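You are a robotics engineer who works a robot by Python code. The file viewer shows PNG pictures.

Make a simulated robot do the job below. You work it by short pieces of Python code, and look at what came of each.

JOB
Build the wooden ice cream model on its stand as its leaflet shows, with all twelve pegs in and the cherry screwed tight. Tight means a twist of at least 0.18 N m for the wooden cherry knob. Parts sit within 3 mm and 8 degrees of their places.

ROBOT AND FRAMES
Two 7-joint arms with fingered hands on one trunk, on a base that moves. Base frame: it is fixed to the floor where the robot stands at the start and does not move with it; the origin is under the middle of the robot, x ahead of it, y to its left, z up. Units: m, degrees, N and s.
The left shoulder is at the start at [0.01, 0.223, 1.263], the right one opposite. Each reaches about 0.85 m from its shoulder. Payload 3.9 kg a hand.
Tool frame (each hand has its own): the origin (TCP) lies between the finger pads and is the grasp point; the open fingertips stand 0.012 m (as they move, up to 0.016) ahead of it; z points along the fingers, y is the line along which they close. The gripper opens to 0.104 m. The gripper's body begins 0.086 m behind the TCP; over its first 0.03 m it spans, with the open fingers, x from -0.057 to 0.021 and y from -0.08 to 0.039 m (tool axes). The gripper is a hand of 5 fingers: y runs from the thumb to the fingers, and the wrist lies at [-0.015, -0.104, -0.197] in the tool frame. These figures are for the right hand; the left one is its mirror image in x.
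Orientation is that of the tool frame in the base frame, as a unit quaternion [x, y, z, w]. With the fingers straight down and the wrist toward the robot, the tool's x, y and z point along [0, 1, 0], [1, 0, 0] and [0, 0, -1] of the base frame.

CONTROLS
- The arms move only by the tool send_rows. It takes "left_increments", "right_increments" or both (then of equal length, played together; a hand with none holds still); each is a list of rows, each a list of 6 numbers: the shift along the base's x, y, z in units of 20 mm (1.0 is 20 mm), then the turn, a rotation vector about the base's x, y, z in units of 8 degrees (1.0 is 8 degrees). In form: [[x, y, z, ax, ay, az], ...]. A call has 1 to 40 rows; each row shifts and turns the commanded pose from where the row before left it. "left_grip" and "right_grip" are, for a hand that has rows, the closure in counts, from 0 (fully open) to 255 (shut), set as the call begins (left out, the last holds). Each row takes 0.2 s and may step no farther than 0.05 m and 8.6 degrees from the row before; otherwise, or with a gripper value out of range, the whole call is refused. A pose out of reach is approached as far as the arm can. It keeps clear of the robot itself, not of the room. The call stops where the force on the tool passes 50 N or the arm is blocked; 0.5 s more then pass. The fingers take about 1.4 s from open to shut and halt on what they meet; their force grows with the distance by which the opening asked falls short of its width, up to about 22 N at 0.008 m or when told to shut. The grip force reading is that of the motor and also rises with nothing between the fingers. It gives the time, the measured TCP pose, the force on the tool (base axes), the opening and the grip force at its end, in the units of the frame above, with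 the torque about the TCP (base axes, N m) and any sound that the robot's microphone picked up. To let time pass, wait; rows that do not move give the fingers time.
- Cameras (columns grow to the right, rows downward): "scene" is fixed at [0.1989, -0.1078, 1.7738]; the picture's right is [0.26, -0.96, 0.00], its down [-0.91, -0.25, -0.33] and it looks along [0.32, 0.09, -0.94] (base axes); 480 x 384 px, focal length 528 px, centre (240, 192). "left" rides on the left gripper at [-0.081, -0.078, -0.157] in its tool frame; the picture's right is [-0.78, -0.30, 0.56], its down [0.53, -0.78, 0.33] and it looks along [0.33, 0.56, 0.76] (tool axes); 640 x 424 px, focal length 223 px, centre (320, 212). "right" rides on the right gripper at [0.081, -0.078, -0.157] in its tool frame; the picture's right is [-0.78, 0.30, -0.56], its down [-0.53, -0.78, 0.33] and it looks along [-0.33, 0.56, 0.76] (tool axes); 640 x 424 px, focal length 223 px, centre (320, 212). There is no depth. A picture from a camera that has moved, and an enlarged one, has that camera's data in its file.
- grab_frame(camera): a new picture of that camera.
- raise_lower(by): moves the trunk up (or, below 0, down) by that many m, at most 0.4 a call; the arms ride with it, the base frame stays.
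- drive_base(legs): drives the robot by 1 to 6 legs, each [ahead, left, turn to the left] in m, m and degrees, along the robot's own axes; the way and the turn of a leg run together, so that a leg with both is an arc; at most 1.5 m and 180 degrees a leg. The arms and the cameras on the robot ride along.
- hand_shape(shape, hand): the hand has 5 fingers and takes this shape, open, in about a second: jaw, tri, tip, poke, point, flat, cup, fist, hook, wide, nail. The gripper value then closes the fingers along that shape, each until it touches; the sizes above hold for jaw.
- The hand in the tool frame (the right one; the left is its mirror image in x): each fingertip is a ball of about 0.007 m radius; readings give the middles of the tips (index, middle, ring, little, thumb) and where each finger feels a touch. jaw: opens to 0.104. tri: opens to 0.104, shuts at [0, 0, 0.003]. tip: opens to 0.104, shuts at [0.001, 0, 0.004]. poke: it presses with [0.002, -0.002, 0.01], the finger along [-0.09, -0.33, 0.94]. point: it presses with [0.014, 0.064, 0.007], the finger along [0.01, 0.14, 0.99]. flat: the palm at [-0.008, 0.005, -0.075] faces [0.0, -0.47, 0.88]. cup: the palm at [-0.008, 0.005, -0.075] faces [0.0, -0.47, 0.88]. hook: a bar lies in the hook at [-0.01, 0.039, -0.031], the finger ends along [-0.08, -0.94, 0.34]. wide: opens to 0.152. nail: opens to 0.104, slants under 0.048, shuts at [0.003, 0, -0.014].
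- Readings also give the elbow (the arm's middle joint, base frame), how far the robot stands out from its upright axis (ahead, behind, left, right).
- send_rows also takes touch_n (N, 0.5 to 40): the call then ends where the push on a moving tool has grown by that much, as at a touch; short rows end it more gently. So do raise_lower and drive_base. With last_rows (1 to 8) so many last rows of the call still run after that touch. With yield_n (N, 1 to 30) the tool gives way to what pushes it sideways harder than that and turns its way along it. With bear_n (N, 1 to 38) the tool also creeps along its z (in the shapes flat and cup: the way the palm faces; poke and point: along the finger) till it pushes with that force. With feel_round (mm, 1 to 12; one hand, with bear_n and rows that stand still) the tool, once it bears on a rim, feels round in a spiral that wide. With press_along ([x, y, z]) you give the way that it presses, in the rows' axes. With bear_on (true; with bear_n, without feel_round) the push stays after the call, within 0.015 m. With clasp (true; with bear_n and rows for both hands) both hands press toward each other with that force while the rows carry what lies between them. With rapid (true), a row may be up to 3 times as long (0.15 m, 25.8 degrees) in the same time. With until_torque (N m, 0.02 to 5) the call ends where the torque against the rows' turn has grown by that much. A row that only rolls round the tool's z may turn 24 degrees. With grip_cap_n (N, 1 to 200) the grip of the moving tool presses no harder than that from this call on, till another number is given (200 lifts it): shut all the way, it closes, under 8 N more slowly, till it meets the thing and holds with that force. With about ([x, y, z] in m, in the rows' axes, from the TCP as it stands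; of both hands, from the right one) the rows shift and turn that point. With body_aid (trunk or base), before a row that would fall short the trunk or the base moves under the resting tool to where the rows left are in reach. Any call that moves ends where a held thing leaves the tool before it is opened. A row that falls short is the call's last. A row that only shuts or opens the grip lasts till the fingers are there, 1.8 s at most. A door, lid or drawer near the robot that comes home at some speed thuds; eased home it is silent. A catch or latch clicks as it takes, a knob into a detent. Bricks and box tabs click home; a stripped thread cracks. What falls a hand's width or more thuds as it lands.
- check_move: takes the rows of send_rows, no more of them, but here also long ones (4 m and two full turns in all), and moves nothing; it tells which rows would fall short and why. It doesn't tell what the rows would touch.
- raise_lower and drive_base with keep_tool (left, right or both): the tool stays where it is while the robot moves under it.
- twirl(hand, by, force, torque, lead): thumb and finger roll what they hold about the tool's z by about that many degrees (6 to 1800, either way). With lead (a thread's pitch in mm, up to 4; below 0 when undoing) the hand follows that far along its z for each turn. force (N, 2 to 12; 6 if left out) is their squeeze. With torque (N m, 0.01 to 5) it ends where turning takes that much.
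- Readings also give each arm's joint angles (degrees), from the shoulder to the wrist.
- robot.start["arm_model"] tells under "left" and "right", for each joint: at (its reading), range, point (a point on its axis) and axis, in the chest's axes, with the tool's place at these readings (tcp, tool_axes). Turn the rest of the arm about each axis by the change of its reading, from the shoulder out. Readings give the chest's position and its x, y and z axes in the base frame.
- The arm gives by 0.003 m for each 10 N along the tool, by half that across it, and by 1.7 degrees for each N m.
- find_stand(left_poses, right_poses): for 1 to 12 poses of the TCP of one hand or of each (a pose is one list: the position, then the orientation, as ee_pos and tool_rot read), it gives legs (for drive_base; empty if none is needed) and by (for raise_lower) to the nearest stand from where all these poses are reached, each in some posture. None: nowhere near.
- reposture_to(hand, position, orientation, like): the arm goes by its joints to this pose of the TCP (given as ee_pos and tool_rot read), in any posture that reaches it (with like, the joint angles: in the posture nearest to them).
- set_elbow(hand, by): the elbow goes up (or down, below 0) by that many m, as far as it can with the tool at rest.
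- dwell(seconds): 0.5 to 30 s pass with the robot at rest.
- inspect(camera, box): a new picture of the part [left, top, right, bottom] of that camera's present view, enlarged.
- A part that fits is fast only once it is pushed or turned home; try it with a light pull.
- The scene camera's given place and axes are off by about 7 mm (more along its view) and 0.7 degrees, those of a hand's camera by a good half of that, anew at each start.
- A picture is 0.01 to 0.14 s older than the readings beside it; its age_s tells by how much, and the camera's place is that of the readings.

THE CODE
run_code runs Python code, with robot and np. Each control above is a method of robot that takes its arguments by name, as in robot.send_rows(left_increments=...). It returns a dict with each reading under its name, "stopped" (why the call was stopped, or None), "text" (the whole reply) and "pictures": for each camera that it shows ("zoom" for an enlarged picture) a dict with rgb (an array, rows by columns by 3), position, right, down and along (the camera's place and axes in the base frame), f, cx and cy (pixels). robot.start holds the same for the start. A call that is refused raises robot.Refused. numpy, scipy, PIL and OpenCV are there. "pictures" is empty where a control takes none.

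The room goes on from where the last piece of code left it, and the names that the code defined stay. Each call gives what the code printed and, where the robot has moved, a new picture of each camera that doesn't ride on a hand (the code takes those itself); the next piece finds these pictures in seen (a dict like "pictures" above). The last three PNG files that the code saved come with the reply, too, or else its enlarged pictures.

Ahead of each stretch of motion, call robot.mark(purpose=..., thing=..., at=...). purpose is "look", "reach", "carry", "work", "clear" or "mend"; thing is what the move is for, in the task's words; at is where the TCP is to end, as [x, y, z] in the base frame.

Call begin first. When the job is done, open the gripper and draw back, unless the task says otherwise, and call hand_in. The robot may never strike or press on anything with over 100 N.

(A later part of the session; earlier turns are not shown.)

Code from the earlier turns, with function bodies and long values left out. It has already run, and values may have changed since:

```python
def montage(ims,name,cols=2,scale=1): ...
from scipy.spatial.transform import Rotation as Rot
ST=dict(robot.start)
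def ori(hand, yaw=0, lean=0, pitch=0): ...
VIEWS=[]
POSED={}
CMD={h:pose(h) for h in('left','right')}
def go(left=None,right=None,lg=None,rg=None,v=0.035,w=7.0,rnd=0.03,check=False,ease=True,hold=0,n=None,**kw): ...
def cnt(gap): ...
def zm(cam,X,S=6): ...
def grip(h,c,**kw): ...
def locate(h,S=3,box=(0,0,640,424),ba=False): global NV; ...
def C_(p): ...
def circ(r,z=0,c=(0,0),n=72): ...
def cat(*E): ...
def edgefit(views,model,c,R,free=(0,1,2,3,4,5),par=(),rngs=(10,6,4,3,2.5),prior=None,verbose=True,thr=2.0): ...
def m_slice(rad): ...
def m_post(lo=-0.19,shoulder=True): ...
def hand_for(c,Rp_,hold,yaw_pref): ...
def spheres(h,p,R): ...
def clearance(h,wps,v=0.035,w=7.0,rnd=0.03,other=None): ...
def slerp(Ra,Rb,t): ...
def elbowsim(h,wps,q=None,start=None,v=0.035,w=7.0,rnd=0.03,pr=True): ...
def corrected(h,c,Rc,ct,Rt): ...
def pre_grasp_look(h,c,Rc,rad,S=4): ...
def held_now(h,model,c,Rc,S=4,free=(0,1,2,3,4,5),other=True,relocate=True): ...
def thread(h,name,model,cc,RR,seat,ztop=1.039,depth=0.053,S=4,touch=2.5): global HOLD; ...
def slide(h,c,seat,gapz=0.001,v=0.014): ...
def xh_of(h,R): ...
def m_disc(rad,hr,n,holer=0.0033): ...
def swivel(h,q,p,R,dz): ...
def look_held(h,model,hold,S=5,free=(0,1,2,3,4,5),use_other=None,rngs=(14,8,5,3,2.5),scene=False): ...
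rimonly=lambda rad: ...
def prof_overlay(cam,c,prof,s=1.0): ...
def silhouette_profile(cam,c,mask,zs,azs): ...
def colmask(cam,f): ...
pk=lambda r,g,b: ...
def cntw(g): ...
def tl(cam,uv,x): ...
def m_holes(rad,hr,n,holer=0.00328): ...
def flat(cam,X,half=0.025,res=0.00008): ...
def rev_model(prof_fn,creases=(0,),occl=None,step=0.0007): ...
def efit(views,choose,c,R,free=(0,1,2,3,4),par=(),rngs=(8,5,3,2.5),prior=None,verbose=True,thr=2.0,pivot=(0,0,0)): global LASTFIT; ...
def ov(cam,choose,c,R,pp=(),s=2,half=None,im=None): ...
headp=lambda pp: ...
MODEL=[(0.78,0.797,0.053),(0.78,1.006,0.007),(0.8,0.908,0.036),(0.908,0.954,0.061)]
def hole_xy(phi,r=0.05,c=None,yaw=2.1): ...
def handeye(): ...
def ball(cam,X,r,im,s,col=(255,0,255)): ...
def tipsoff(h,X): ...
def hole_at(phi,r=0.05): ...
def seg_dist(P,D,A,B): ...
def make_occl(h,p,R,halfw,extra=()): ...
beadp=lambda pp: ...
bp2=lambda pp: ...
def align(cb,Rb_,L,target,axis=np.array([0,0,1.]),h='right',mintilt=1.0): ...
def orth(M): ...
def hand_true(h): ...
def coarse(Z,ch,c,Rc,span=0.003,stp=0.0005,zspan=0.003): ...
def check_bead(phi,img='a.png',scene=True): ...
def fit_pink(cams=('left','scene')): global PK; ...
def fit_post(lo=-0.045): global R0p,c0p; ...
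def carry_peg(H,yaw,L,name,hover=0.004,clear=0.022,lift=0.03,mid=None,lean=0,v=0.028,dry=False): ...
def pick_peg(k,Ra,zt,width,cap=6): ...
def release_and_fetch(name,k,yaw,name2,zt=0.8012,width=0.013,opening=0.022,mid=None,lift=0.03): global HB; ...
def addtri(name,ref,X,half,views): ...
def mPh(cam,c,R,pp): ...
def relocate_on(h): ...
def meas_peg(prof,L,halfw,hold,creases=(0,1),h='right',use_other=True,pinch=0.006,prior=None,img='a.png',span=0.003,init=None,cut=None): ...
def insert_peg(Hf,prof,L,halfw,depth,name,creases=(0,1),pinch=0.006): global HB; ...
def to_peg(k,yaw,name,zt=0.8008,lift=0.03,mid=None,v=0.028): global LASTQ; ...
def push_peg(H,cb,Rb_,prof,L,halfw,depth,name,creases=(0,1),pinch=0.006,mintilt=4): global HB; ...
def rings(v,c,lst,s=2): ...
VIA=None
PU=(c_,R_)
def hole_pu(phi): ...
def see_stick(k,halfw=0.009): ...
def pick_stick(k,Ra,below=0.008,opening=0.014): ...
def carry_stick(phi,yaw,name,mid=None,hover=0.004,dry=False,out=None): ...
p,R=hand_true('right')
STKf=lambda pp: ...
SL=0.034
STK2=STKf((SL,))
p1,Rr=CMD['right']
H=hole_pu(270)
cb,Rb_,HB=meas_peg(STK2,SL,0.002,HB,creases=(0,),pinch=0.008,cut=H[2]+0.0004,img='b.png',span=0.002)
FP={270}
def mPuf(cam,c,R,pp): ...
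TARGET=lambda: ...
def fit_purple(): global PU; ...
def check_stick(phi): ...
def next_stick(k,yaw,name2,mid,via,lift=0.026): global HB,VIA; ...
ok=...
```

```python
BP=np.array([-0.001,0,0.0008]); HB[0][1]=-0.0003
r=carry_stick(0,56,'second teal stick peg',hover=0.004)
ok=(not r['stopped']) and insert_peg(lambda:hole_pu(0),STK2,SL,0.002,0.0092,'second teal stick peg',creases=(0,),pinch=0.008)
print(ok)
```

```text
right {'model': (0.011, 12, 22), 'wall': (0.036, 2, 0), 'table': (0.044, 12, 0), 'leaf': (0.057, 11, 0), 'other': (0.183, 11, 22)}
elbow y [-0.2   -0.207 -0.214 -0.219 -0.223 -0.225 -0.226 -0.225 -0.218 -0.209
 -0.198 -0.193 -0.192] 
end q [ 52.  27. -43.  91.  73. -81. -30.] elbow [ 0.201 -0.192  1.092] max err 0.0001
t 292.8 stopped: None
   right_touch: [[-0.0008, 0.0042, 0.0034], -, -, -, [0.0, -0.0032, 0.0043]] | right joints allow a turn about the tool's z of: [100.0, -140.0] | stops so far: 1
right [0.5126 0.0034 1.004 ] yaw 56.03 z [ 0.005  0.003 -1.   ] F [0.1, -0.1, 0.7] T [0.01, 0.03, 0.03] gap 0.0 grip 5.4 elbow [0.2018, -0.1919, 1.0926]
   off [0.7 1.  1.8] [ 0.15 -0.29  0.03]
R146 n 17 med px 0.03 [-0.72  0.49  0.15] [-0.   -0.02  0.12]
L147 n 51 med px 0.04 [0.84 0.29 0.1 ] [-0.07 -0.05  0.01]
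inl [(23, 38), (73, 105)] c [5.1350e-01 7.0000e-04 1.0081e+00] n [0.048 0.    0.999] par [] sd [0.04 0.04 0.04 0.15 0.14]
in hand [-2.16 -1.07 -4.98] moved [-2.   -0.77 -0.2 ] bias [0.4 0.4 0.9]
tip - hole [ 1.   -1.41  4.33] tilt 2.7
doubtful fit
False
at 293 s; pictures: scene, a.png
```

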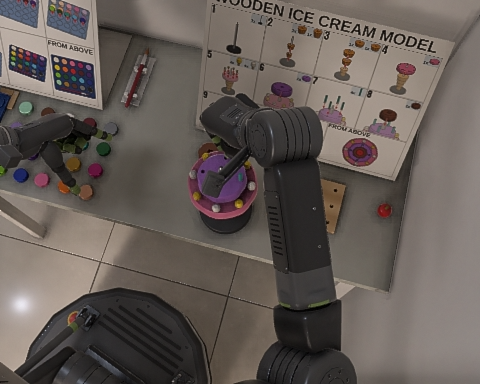

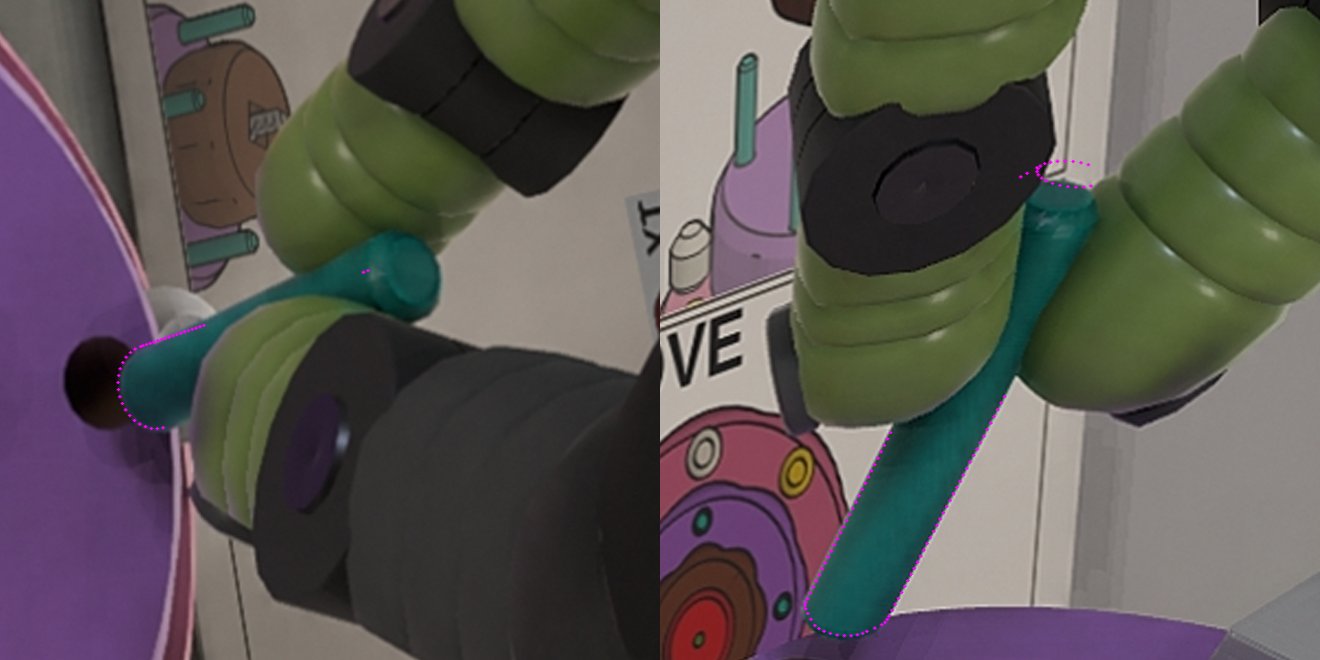

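```python
def meas_stick(hold,cut=None,img='a.png',multi=True):
    locate('right')
    if len(VIEWS[-1]['obs'])<10:
        pid,d=relocate_on('right')
        if np.linalg.norm(d)<0.004: POSED[pid][:3]+=d
    locate('left'); p,R=hand_true('right'); c=p+R@hold[0]; Rc=R@hold[1]
    Z=[C_(zm('right',c-[0,0,0.02],6)),C_(zm('left',c-[0,0,0.018],6))]
    oc=make_occl('right',p,R,0.0035)
    def occl(cam,P):
        o=oc(cam,P)
        if cam['cam']=='right': o&=P[:,2]<c[2]-0.003
        return o if cut is None else o|(P[:,2]<cut)
    ch=rev_model(lambda pp:STK2,creases=(0,),occl=occl,step=0.0005)
    best=None; pv=np.array([0,0,-0.008])
    for a,b in ([(0,0),(5,0),(-5,0),(0,5),(0,-5),(10,0),(-10,0)] if multi else [(0,0)]):
        R1=Rot.from_rotvec(np.radians(a)*R[:,1]+np.radians(b)*R[:,0]).as_matrix()@Rc; c1=c+Rc@pv-R1@pv
        c1=coarse(Z,ch,c1,R1,0.002,0.0005,0.002)
        cb,Rb_,_=efit(Z,ch,c1,R1,rngs=(6,4,3,2),pivot=pv,verbose=False); per=LASTFIT['per']
        sc=sum(a_ for a_,b_ in per)/sum(b_ for a_,b_ in per)
        if best is None or sc>best[0]: best=(sc,cb,Rb_,per)
        if sc>0.86: break
    sc,cb,Rb_,per=best; new=(R.T@(cb-p),R.T@Rb_)
    print('score %.2f'%sc,per,'n',Rb_[:,2].round(3),'in hand',(new[0]*1e3).round(2),'bias',((p-CMD['right'][0])*1e3).round(1))
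    montage([ov(v,ch,cb,Rb_,(),s=2.2,half=400) for v in Z],img,2)
    return cb,Rb_,new,sc
cb,Rb_,HB,sc=meas_stick((np.array([-0.0003,-0.0003,-0.0048]),ori('right',56).T))
H=hole_pu(0); print((cb+Rb_@[0,0,-SL]-H)*1e3,np.degrees(np.arccos(Rb_[2,2])))
```

```text
R148 n 16 med px 0.04 [-0.69  0.49  0.14] [-0.   -0.02  0.12]
L149 n 51 med px 0.04 [0.84 0.28 0.09] [-0.07 -0.05  0.01]
score 0.79 [(95, 129), (117, 140)] n [0.02  0.071 0.997] in hand [-0.36  0.09 -4.47] bias [0.4 0.4 0.9]
[ 1.1161065  -1.83882421  3.9005921 ] 4.213029835770454
at 293 s; pictures: a.png
```

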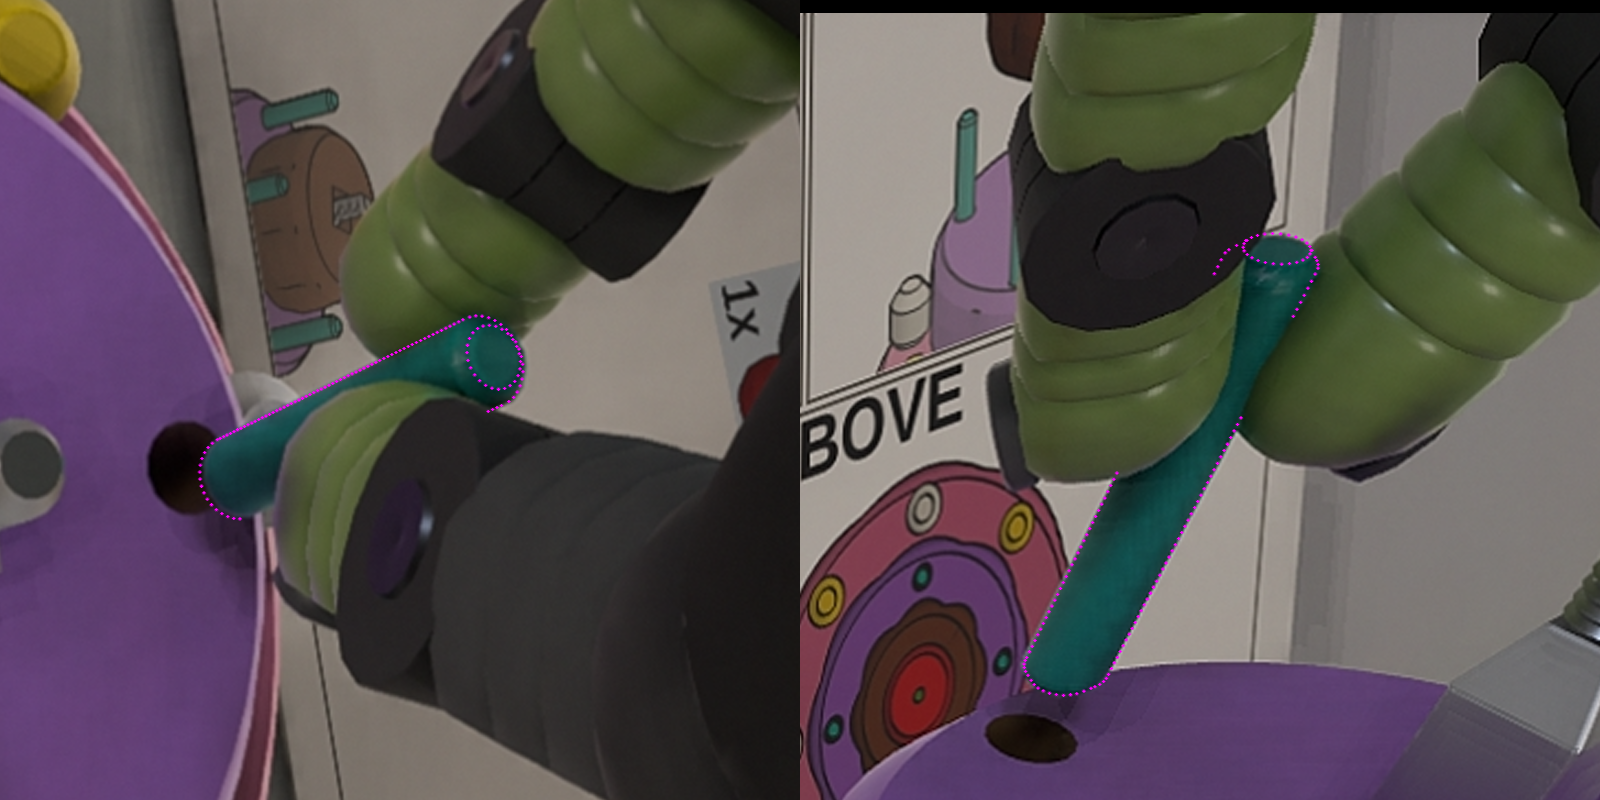

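```python
def insert_stick(phi,name,first=None):
    global HB
    H=hole_pu(phi)
    for it in range(3):
        cb,Rb_,HB,sc=first if (first and it==0) else meas_stick(HB)
        e=cb+Rb_@[0,0,-SL]-H; tilt=np.degrees(np.arccos(Rb_[2,2])); print('tip - hole',(e*1e3).round(2),'tilt',tilt.round(1))
        if sc<0.7 or tilt>12: print('doubtful'); return False
        if np.linalg.norm(e[:2])<0.0016 and tilt<2.5: break
        if it==2: return False
        p1,Rr=align(cb,Rb_,SL,H+[0,0,0.0025],mintilt=1.5); go(right=[(p1,Rr)],n=2,ease=False,hold=1)
    p1,Rr=align(cb,Rb_,SL,H+[0,0,0.0012],mintilt=2.5); depth=0.0096
    robot.mark(purpose='work',thing=name+' into its hole',at=(p1-[0,0,depth+0.0012]).tolist())
    r=go(right=[(p1,Rr),(p1-[0,0,depth+0.0012],Rr)],v=0.002,rnd=0.0002,ease=False,touch_n=2.0,hold=1)
    cb,Rb_,HB,sc=meas_stick(HB,cut=H[2]+0.0006,img='b.png')
    e=cb+Rb_@[0,0,-SL]-H; print('tip - hole',(e*1e3).round(2),'tilt',np.degrees(np.arccos(Rb_[2,2])).round(1))
    return e[2]<-0.007 and np.linalg.norm(e[:2])<0.0016
ok=insert_stick(0,'second teal stick peg',first=(cb,Rb_,HB,sc)); print(ok)
```

```text
tip - hole [ 1.12 -1.84  3.9 ] tilt 4.2
t 293.5 stopped: None
   right_touch: [[0.0003, 0.0032, 0.0035], -, -, -, [-0.0005, -0.0029, 0.0035]] | right joints allow a turn about the tool's z of: [190.0, -140.0] | stops so far: 1
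right [0.5118 0.0018 1.002 ] yaw 55.84 z [ 0.025  0.074 -0.997] F [-0.5, 0.0, 0.0] T [0.0, -0.03, 0.04] gap 0.0 grip 5.0 elbow [0.1908, -0.1967, 1.0841]
   off [ 1.6 -0.4  1.1] [ 0.19 -0.28 -0.12]
R150 n 18 med px 0.04 [-1.07 -0.51  0.45] [-0.   -0.1   0.01]
L151 n 52 med px 0.04 [0.8  0.33 0.08] [-0.07 -0.06  0.01]
score 0.81 [(95, 129), (119, 135)] n [-0.003  0.     1.   ] in hand [-0.35  0.07 -4.57] bias [ 0.3 -0.5  0.9]
tip - hole [-0.06 -0.79  2.52] tilt 0.2
t 295.3 stopped: None
   right_touch: [[0.0, 0.003, 0.0031], -, -, -, [0.0005, -0.003, 0.0039]] | right joints allow a turn about the tool's z of: [110.0, -140.0] | stops so far: 1
right [0.5114 0.0028 0.9909] yaw 56.21 z [ 0.021  0.071 -0.997] F [0.1, 0.0, -0.7] T [0.03, 0.05, -0.01] gap 0.0 grip 4.8 elbow [0.1858, -0.192, 1.0758]
   off [ 1.2 -0.2  2.1] [ 0.   -0.11  0.25]
R152 n 15 med px 0.04 [-2.35 -0.2  -0.17] [ 0.03 -0.08  0.1 ]
L153 n 49 med px 0.04 [0.81 0.32 0.13] [-0.07 -0.06  0.01]
score 0.73 [(72, 96), (58, 81)] n [-0.024  0.045  0.999] in hand [ 0.02 -0.06 -4.72] bias [0.5 0.7 0.9]
tip - hole [ 0.59 -0.3  -9.43] tilt 2.9
True
at 295 s; pictures: scene, a.png, b.png
```

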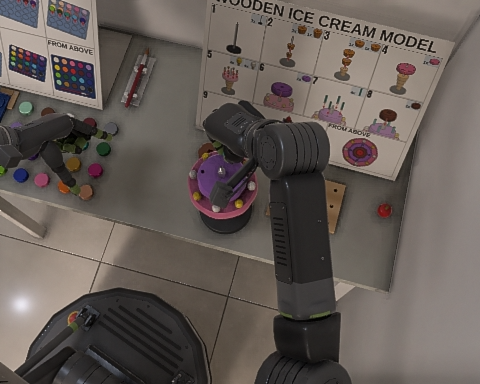

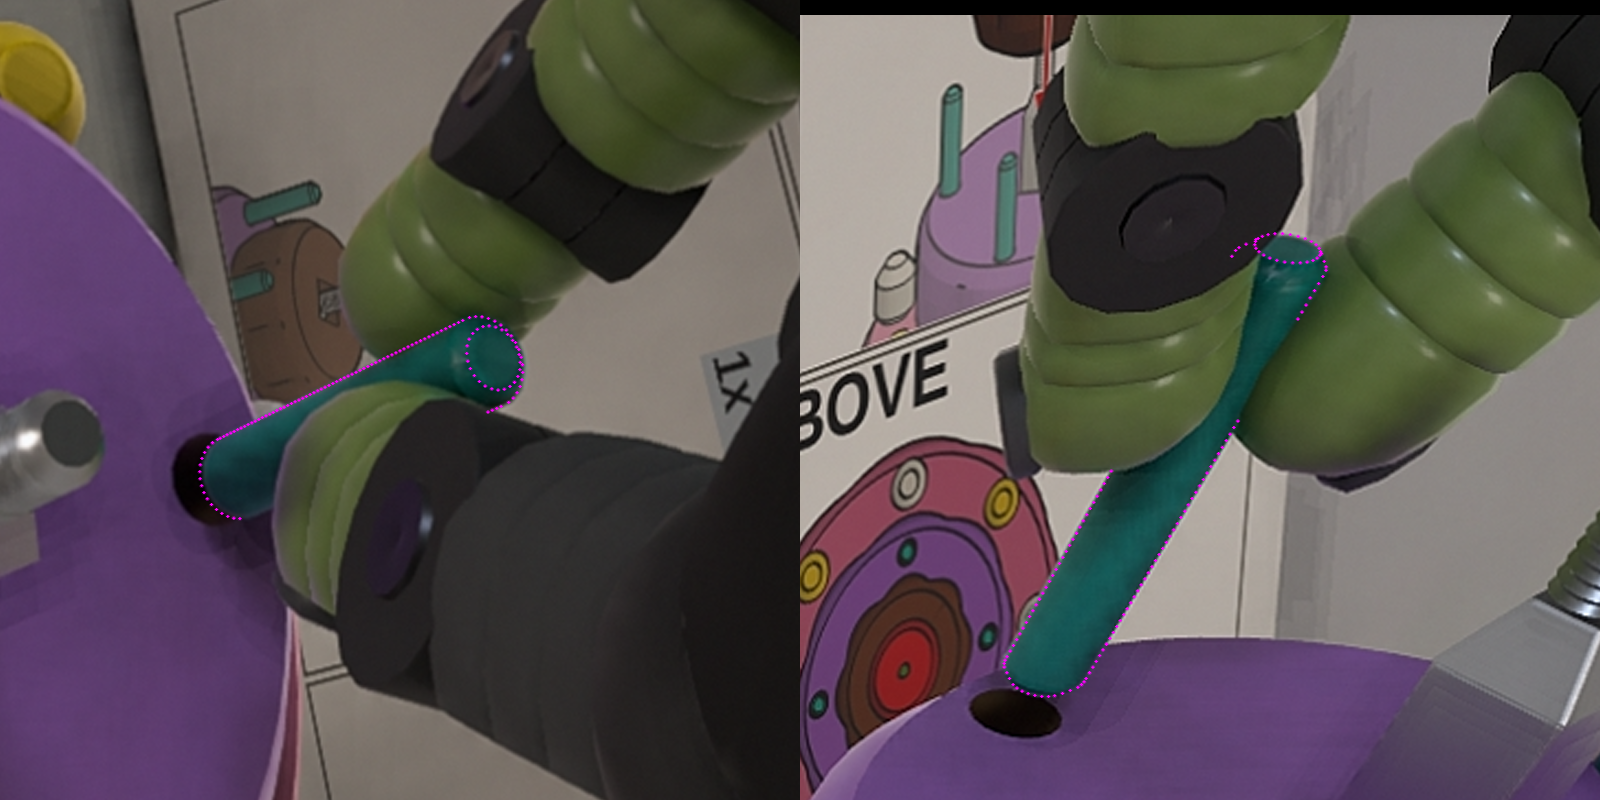

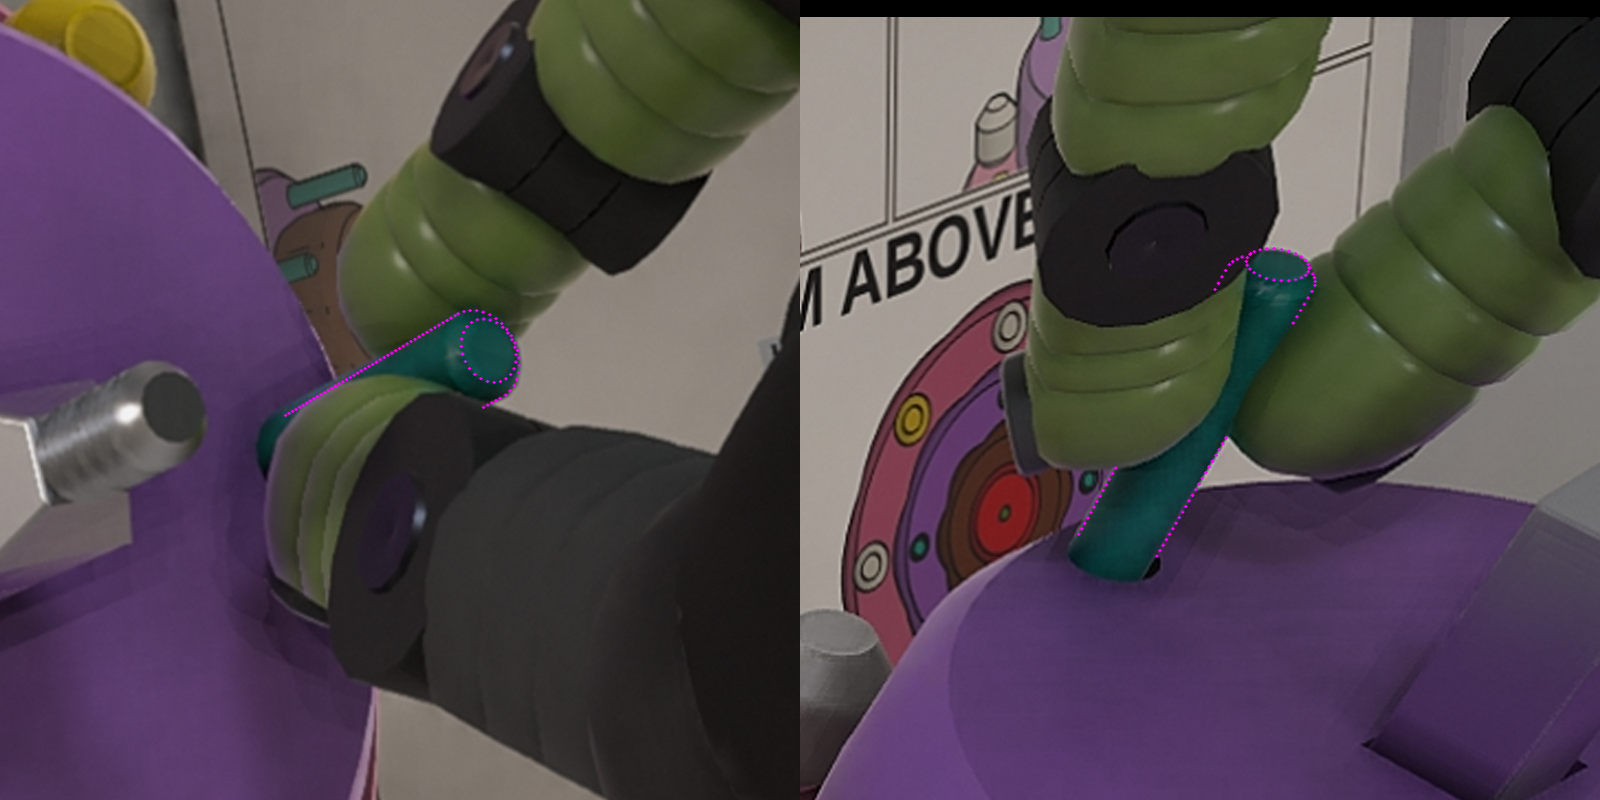

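```python
FP.add(0)
ok=next_stick((1,2),35,'third teal stick peg',None,[(np.r_[0.525,-0.09,1.01],ori('right',44)),(np.r_[0.536,-0.155,0.92],ori('right',35))])
print(ok); locate('left'); fit_purple(); montage(check_stick(0),'b.png',2)
```

```text
right {'model': (0.011, 12, 0), 'wall': (0.041, 2, 20), 'table': (0.065, 12, 20), 'leaf': (0.069, 9, 20), 'other': (0.186, 11, 0)}
elbow y [-0.192 -0.196 -0.206 -0.214 -0.219 -0.219 -0.217 -0.214 -0.207 -0.198
 -0.189 -0.186] 
end q [ 41.  28. -37.  58.  71. -59. -51.] elbow [ 0.165 -0.186  1.054] max err 0.0
right {'model': (0.011, 12, 0), 'wall': (0.041, 2, 21), 'table': (0.043, 12, 21), 'leaf': (0.057, 9, 21), 'other': (0.186, 11, 0)}
t 296.9 stopped: None
   left_mean force: [-0.17, -0.01, -0.03] | right_mean force: [0.17, -0.14, -0.15] | right joints allow a turn about the tool's z of: [110.0, -140.0] | stops so far: 1
right [0.5115 0.0027 0.9911] yaw 55.84 z [ 0.022  0.073 -0.997] F [0.7, -0.4, 0.1] T [0.02, 0.0, -0.04] gap 0.0125 grip 0.0 elbow [0.1858, -0.192, 1.0758]
[[0.0, 0.0137, 0.0037], [-0.0095, -0.004, -0.0491], [-0.0248, -0.007, -0.0569], [-0.0377, -0.0071, -0.0622], [0.0002, -0.0147, 0.0032]]
t 300.1 stopped: None
   right joints allow a turn about the tool's z of: [160.0, -40.0] | stops so far: 1
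right [ 0.5391 -0.1634  0.8428] yaw 35.33 z [ 0.005  0.006 -1.   ] F [-0.2, 0.5, 0.5] T [0.01, 0.03, -0.02] gap 0.0125 grip 0.1 elbow [0.1592, -0.2014, 1.0633]
   off [1.5 1.  1.8] [ 0.35 -0.31  0.33]
R154 n 46 med px 0.04 [-0.59  0.36 -0.01] [-0.05  0.07  0.12]
inl [(100, 113)] c [ 0.5356 -0.1654  0.8177] n [ 0.052 -0.013  0.999] par [] sd [0.03 0.02 0.22 0.85]
stick off [-1.26 -0.52  0.  ]
t 302.1 stopped: None
   right joints allow a turn about the tool's z of: [160.0, -30.0] | stops so far: 1
right [ 0.5349 -0.166   0.813 ] yaw 35.23 z [ 0.003  0.005 -1.   ] F [0.0, -0.3, 0.9] T [0.01, -0.01, -0.04] gap 0.0125 grip 0.0 elbow [0.1637, -0.1896, 1.0564]
   off [-0.4  0.1  0.7] [ 0.3  -0.16  0.23]
R155 n 36 med px 0.06 [-3.26 -0.49  1.32] [ 0.02 -0.02  0.06]
tips mid - target: across -0.02 along 0.24 z -1.16 bias [ 0.   0.9 -0.3]
[[0.0, 0.0137, 0.0037], [-0.0093, -0.003, -0.0464], [-0.0254, -0.0067, -0.0563], [-0.0358, -0.0074, -0.0627], [0.0002, -0.0147, 0.0032]]
t 303.5 stopped: None
   left_mean force: [0.19, 0.15, 0.03] | right_mean force: [-0.14, 0.08, 0.27] | right_touch: [[0.0004, 0.0039, 0.0047], -, -, -, [-0.0014, -0.0018, 0.0041]] | right joints allow a turn about the tool's z of: [160.0, -30.0] | stops so far: 1
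right [ 0.5349 -0.1659  0.8133] yaw 35.33 z [ 0.007  0.005 -1.   ] F [-0.1, -0.4, 0.0] T [-0.02, -0.01, 0.05] gap 0.0001 grip 4.8 elbow [0.1637, -0.1896, 1.0564]
[[0.0021, 0.008, 0.0041], [-0.0086, -0.003, -0.0525], [-0.0251, -0.0064, -0.0607], [-0.0366, -0.0073, -0.0672], [-0.0003, -0.0077, 0.0038]]
True
L156 n 57 med px 0.04 [0.84 0.36 0.14] [-0.07 -0.07  0.01]
inl 161 / 204 c [4.790e-01 8.000e-04 9.698e-01] n [ 5.0e-04 -1.4e-03  1.0e+00] yaw 3.13 par [] sd [0.02 0.02 0.12]
inl [(103, 122), (108, 133)] c [0.5112 0.0026 0.9937] n [-0.     0.001  1.   ] par [] sd [0.03 0.04 0.03 0.15 0.12]
phi 0 top over hole [ 0.26  0.15 23.91] tilt 0.0
at 303 s; pictures: scene, a.png, b.png
```

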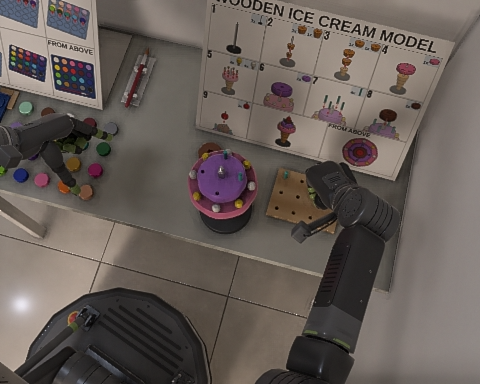

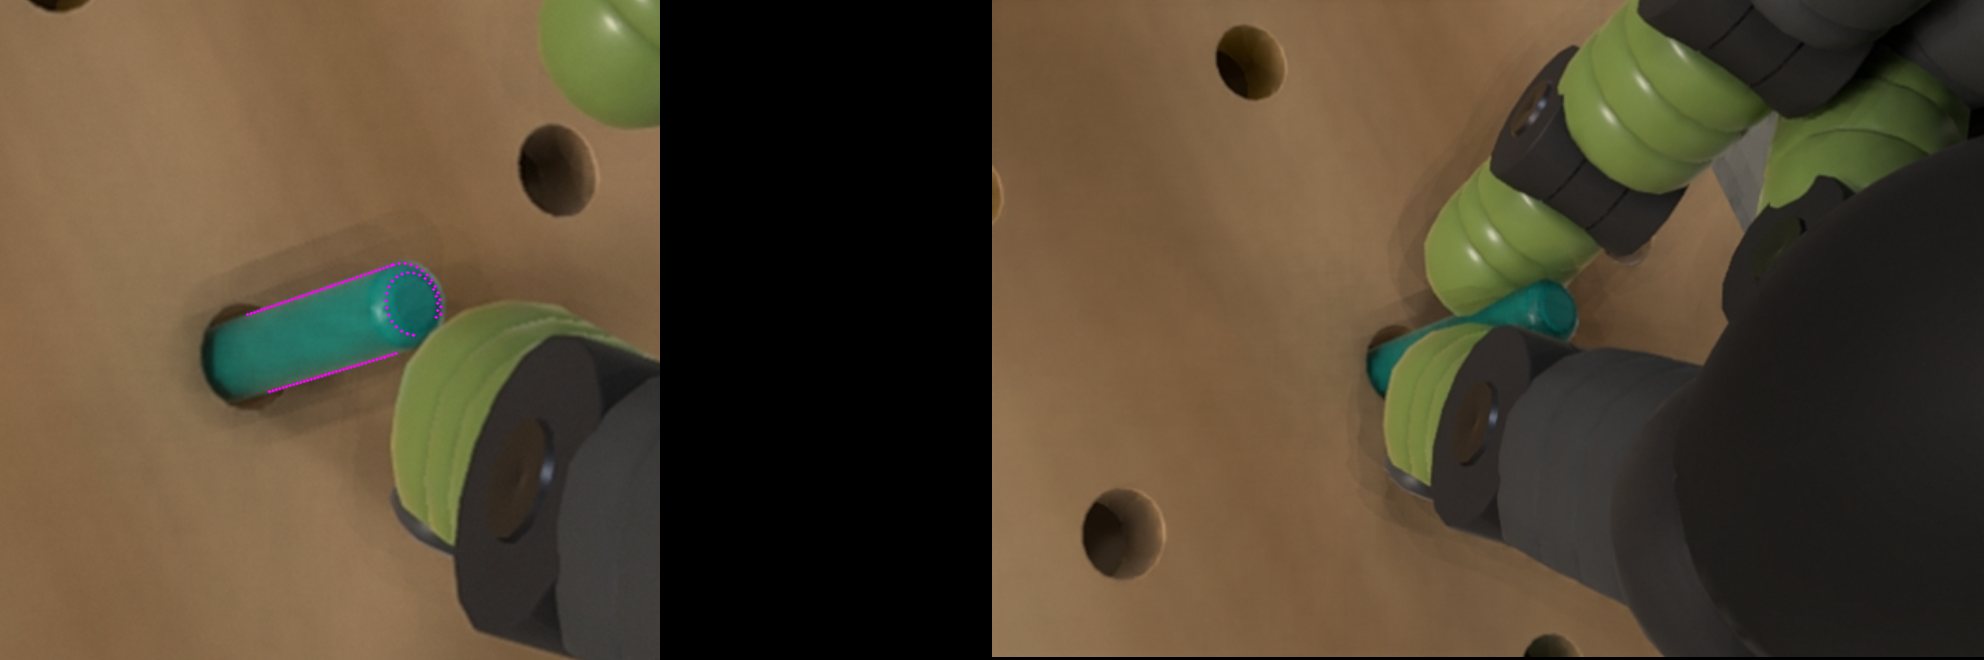

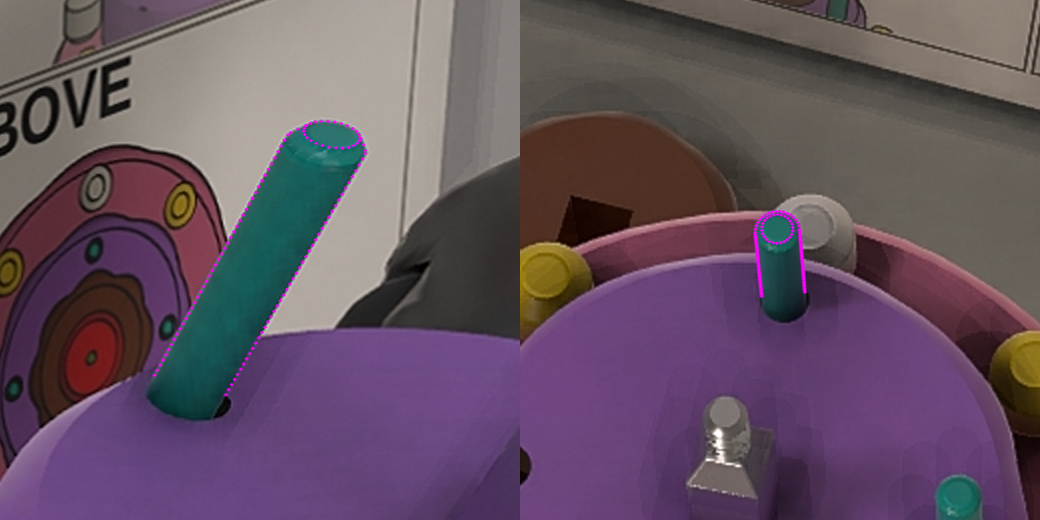

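```python
RSH=(ori('right',0,0,3.7)).T   # stick in the hand: upright when the hand is pitched 3.7 deg
def carry_stick(phi,yaw,name,mid,hover=0.0035,dry=False):
    global HB
    H=hole_pu(phi); Rb=ori('right',yaw,0,3.7); t=np.array([0.0002,0.0005,HB[0][2]]); hb=(t,RSH)
    ph=H+[0,0,SL+hover]-Rb@t-BP; p0,Ra=CMD['right']
    w=[(p0+[0,0,0.045],Ra)]+[(np.array(m_,float),slerp(Ra,Rb,f_)) for m_,f_ in mid]+[(ph+[0,0,0.018],Rb),(ph,Rb)]
    m=clearance('right',w+[(ph-[0,0,0.014],Rb)],rnd=0.012); elbowsim('right',w,rnd=0.012)
    if dry: return w
    assert m>0.001
    HB=hb
    robot.mark(purpose='carry',thing=name,at=(ph-[0,0,hover+0.0096]).tolist())
    return go(right=w,rnd=0.012,v=0.028,hold=1)
BP=np.array([0.0,0.0004,0.0005])
for y_ in (60,68): carry_stick(180,y_,'x',[((0.47,-0.108,1.008),0.6)],dry=True)
```

```text
right {'model': (0.003, 10, 22), 'wall': (0.039, 2, 1), 'table': (0.045, 12, 0), 'leaf': (0.06, 9, 0), 'other': (0.187, 11, 22)}
elbow y [-0.192 -0.201 -0.212 -0.222 -0.231 -0.238 -0.244 -0.242 -0.236 -0.228
 -0.223 -0.222] 
end q [ 43.  36. -39. 105.  78. -79. -31.] elbow [ 0.144 -0.222  1.077] max err 0.0001
right {'model': (0.004, 10, 22), 'wall': (0.039, 2, 1), 'table': (0.045, 12, 0), 'leaf': (0.06, 9, 0), 'other': (0.185, 11, 22)}
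elbow y [-0.192 -0.201 -0.211 -0.221 -0.23  -0.237 -0.242 -0.24  -0.233 -0.224
 -0.219 -0.218] 
end q [ 45.  35. -39. 101.  83. -83. -39.] elbow [ 0.154 -0.218  1.08 ] max err 0.0001
at 303 s; pictures: none, as the robot has not moved
```

```python
r=carry_stick(180,78,'third teal stick peg',[((0.505,-0.125,0.93),0.3),((0.468,-0.09,1.008),0.7)])
ok=(not r['stopped']) and insert_stick(180,'third teal stick peg'); print(ok)
```

```text
right {'model': (0.006, 10, 22), 'wall': (0.039, 2, 1), 'table': (0.044, 12, 0), 'leaf': (0.06, 9, 0), 'other': (0.184, 11, 22)}
elbow y [-0.192 -0.2   -0.21  -0.217 -0.224 -0.229 -0.234 -0.234 -0.227 -0.218
 -0.212 -0.212] 
end q [ 47.  33. -40.  96.  87. -87. -50.] elbow [ 0.169 -0.212  1.085] max err 0.0001
t 306.9 stopped: None
   right_touch: [[-0.0005, 0.0038, 0.0049], -, -, -, [-0.0006, -0.002, 0.0039]] | right joints allow a turn about the tool's z of: [120.0, -140.0] | stops so far: 1
right [ 0.4468 -0.0022  1.0031] yaw 77.82 z [ 0.012  0.071 -0.997] F [-1.2, 0.4, 0.2] T [0.02, 0.01, -0.01] gap 0.0001 grip 4.5 elbow [0.171, -0.2124, 1.0893]
   off [-0.4 -0.6  1.9] [ 0.46  0.12 -0.17]
R157 n 15 med px 0.06 [-0.92 -0.1   0.53] [ 0.03 -0.07  0.07]
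L158 n 57 med px 0.04 [0.83 0.35 0.08] [-0.07 -0.06  0.01]
score 0.81 [(89, 122), (65, 69)] n [ 0.047 -0.01   0.999] in hand [-0.96  1.12 -5.69] bias [-0.3  0.7  1.3]
tip - hole [-0.61  0.97  4.4 ] tilt 2.8
t 307.6 stopped: None
   right_touch: [[0.0003, 0.003, 0.0051], -, -, -, [0.0002, -0.0014, 0.0036]] | right joints allow a turn about the tool's z of: [120.0, -140.0] | stops so far: 1
right [ 0.4473 -0.0019  1.0014] yaw 78.26 z [ 0.062  0.052 -0.997] F [0.7, 1.0, 0.1] T [0.0, 0.0, 0.02] gap 0.0001 grip 4.7 elbow [0.1615, -0.2143, 1.081]
   off [0.8 0.4 2.1] [-0.05 -0.07  0.08]
R159 n 14 med px 0.03 [-1.06  0.02  1.74] [ 0.06 -0.08  0.05]
L160 n 57 med px 0.04 [0.82 0.31 0.09] [-0.07 -0.06  0.  ]
score 0.80 [(87, 123), (61, 63)] n [-0.002  0.013  1.   ] in hand [-1.31  1.06 -5.93] bias [0.1 1.3 0.7]
tip - hole [0.83 0.06 2.23] tilt 0.7
t 309.4 stopped: None
   right_touch: [[0.0, 0.003, 0.0053], -, -, -, [0.0002, -0.0025, 0.004]] | right joints allow a turn about the tool's z of: [120.0, -140.0] | stops so far: 1
right [ 0.446  -0.0022  0.9898] yaw 78.26 z [ 0.062  0.052 -0.997] F [0.5, -0.5, 0.1] T [0.03, 0.0, 0.03] gap 0.0001 grip 5.1 elbow [0.1576, -0.2159, 1.0802]
   off [0.3 0.1 2.4] [-0.05 -0.07  0.08]
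R161 n 14 med px 0.05 [-0.63 -0.21 -0.03] [ 0.01 -0.05  0.03]
L162 n 57 med px 0.03 [0.87 0.35 0.08] [-0.07 -0.06  0.01]
score 0.74 [(59, 82), (7, 7)] n [0.009 0.003 1.   ] in hand [-1.34  1.08 -5.8 ] bias [0.3 0.2 1.2]
tip - hole [-0.1  -0.77 -9.25] tilt 0.5
True
at 309 s; pictures: scene, a.png, b.png
```

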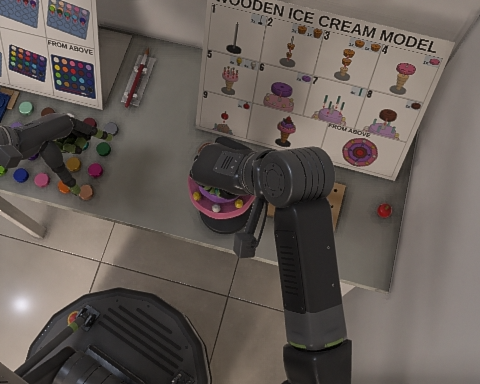

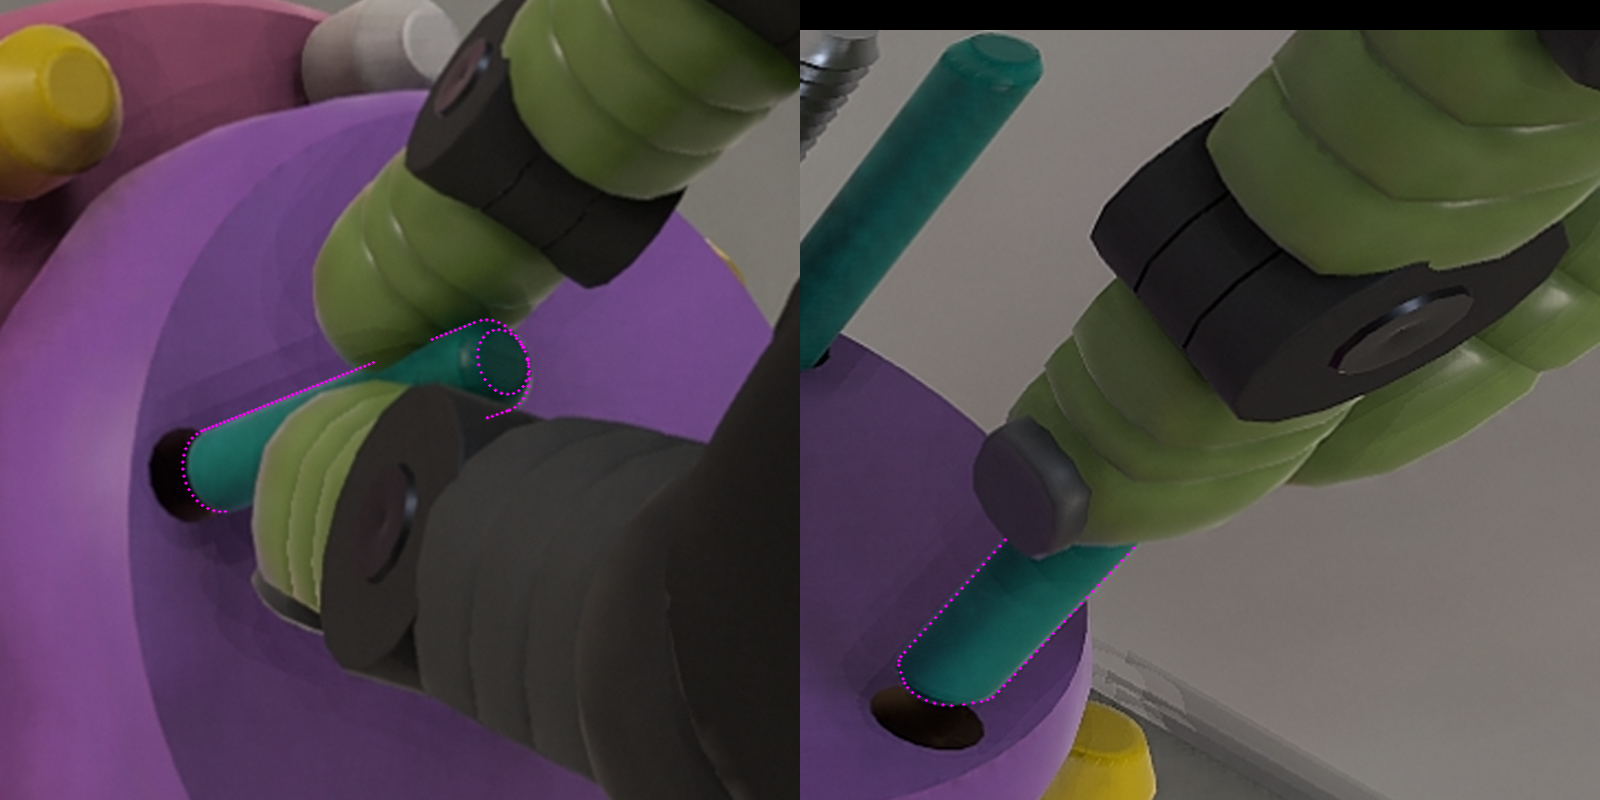

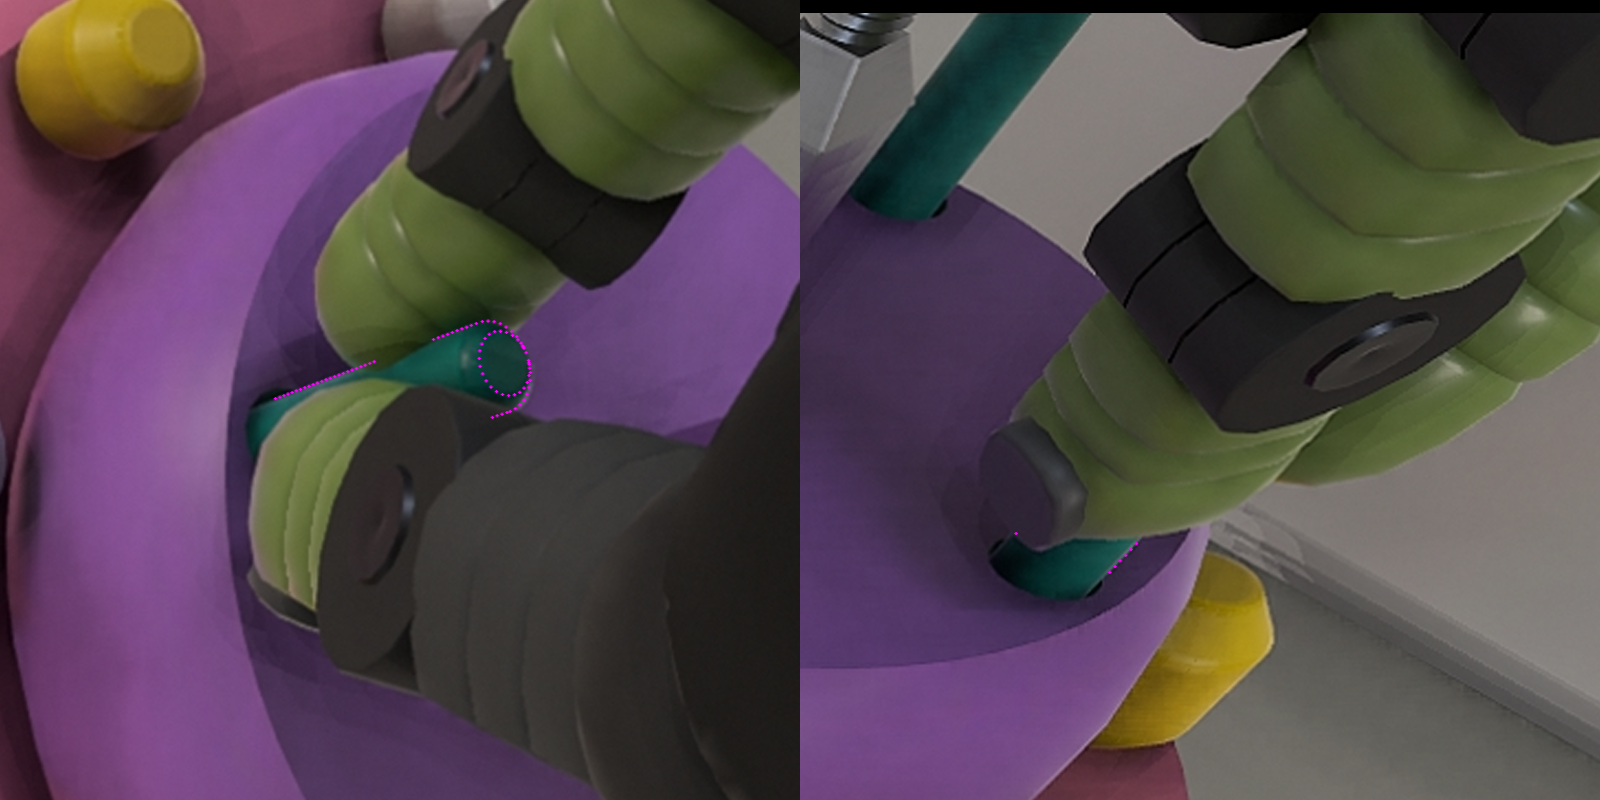

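```python
FP.add(180); MODEL.append((0.97,0.994,0.036))
MODEL_save=list(MODEL); MODEL.pop()
ok=next_stick((0,0),54,'last teal stick peg',[(np.r_[0.46,-0.05,1.022],ori('right',72))],[(np.r_[0.545,-0.10,1.0],ori('right',58)),(np.r_[0.572,-0.102,0.92],ori('right',54))],lift=0.03)
print(ok); locate('left'); fit_purple(); montage(check_stick(180),'b.png',2)
```

```text
right {'model': (0.011, 10, 0), 'wall': (0.081, 2, 11), 'table': (0.065, 12, 21), 'leaf': (0.035, 9, 21), 'other': (0.187, 11, 0)}
elbow y [-0.215 -0.218 -0.225 -0.223 -0.217 -0.209 -0.2   -0.19  -0.179 -0.169
 -0.157 -0.147 -0.143] 
end q [ 51.  17. -42.  40.  77. -65. -72.] elbow [ 0.232 -0.143  1.077] max err 0.0
right {'model': (0.011, 10, 0), 'wall': (0.081, 2, 12), 'table': (0.043, 12, 23), 'leaf': (0.024, 9, 23), 'other': (0.187, 11, 0)}
t 311.0 stopped: None
   left_mean force: [-0.09, -0.17, 0.15] | right_mean force: [-0.13, 0.19, -0.05] | right joints allow a turn about the tool's z of: [120.0, -140.0] | stops so far: 1
right [ 0.446  -0.0023  0.9899] yaw 78.26 z [ 0.062  0.052 -0.997] F [0.5, 0.1, 0.6] T [-0.01, 0.01, 0.0] gap 0.0132 grip 0.1 elbow [0.1576, -0.2159, 1.0802]
[[0.001, 0.0143, 0.004], [-0.0091, -0.0041, -0.0492], [-0.0251, -0.0071, -0.055], [-0.0366, -0.0079, -0.0624], [-0.0001, -0.0144, 0.0028]]
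t 314.5 stopped: None
   right joints allow a turn about the tool's z of: [170.0, -20.0] | stops so far: 1
right [ 0.5732 -0.0978  0.8435] yaw 54.14 z [-0.001  0.003 -1.   ] F [0.1, -0.1, 0.1] T [-0.03, -0.03, -0.02] gap 0.0131 grip 0.0 elbow [0.2279, -0.1541, 1.078]
   off [ 0.1 -0.5  2.5] [0.14 0.07 0.14]
R163 n 33 med px 0.06 [-1.26  0.98 -0.34] [ 0.01  0.09 -0.03]
inl [(109, 129)] c [ 0.5713 -0.0983  0.8177] n [0.073 0.006 0.997] par [] sd [0.03 0.02 0.16 0.98]
stick off [-1.01 -0.49  0.  ]
t 316.3 stopped: None
   right joints allow a turn about the tool's z of: [160.0, -10.0] | stops so far: 1
right [ 0.5724 -0.099   0.8133] yaw 54.14 z [-0.001  0.003 -1.   ] F [0.1, 0.0, 0.6] T [-0.02, 0.01, -0.01] gap 0.0131 grip 0.0 elbow [0.2292, -0.1417, 1.0722]
   off [ 0.5 -0.6  1.4] [0.14 0.07 0.14]
R164 n 32 med px 0.07 [-2.03 -0.09 -0.3 ] [ 0.06 -0.07  0.1 ]
tips mid - target: across -0.33 along 1.36 z -0.70 bias [-0.2  1.   0.6]
[[0.001, 0.0143, 0.004], [-0.009, -0.0025, -0.0469], [-0.0245, -0.007, -0.0549], [-0.0356, -0.0093, -0.0621], [-0.0001, -0.0144, 0.0028]]
t 317.7 stopped: None
   left_mean force: [-0.07, -0.03, -0.16] | right_mean force: [0.21, 0.16, 0.31] | right_touch: [[0.001, 0.0001, 0.0042], -, -, -, [0.0007, -0.0057, 0.0032]] | right joints allow a turn about the tool's z of: [160.0, -10.0] | stops so far: 1
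right [ 0.5725 -0.099   0.8136] yaw 54.14 z [-0.001  0.003 -1.   ] F [0.9, 0.7, 0.0] T [-0.01, 0.01, 0.02] gap 0.0 grip 5.3 elbow [0.2288, -0.1405, 1.0725]
[[0.0018, 0.004, 0.0036], [-0.009, -0.003, -0.0525], [-0.0256, -0.0069, -0.0602], [-0.0359, -0.0075, -0.0665], [0.0003, -0.012, 0.0023]]
True
L165 n 52 med px 0.04 [0.85 0.39 0.14] [-0.07 -0.06  0.  ]
inl 137 / 172 c [4.790e-01 7.000e-04 9.698e-01] n [ 5.0e-04 -1.4e-03  1.0e+00] yaw 3.11 par [] sd [0.02 0.02 0.16]
inl [(114, 124), (103, 132)] c [ 4.474e-01 -6.000e-04  9.937e-01] n [0.006 0.012 1.   ] par [] sd [0.02 0.04 0.03 0.15 0.08]
phi 180 top over hole [ 0.36  0.36 23.9 ] tilt 0.8
at 318 s; pictures: scene, a.png, b.png
```

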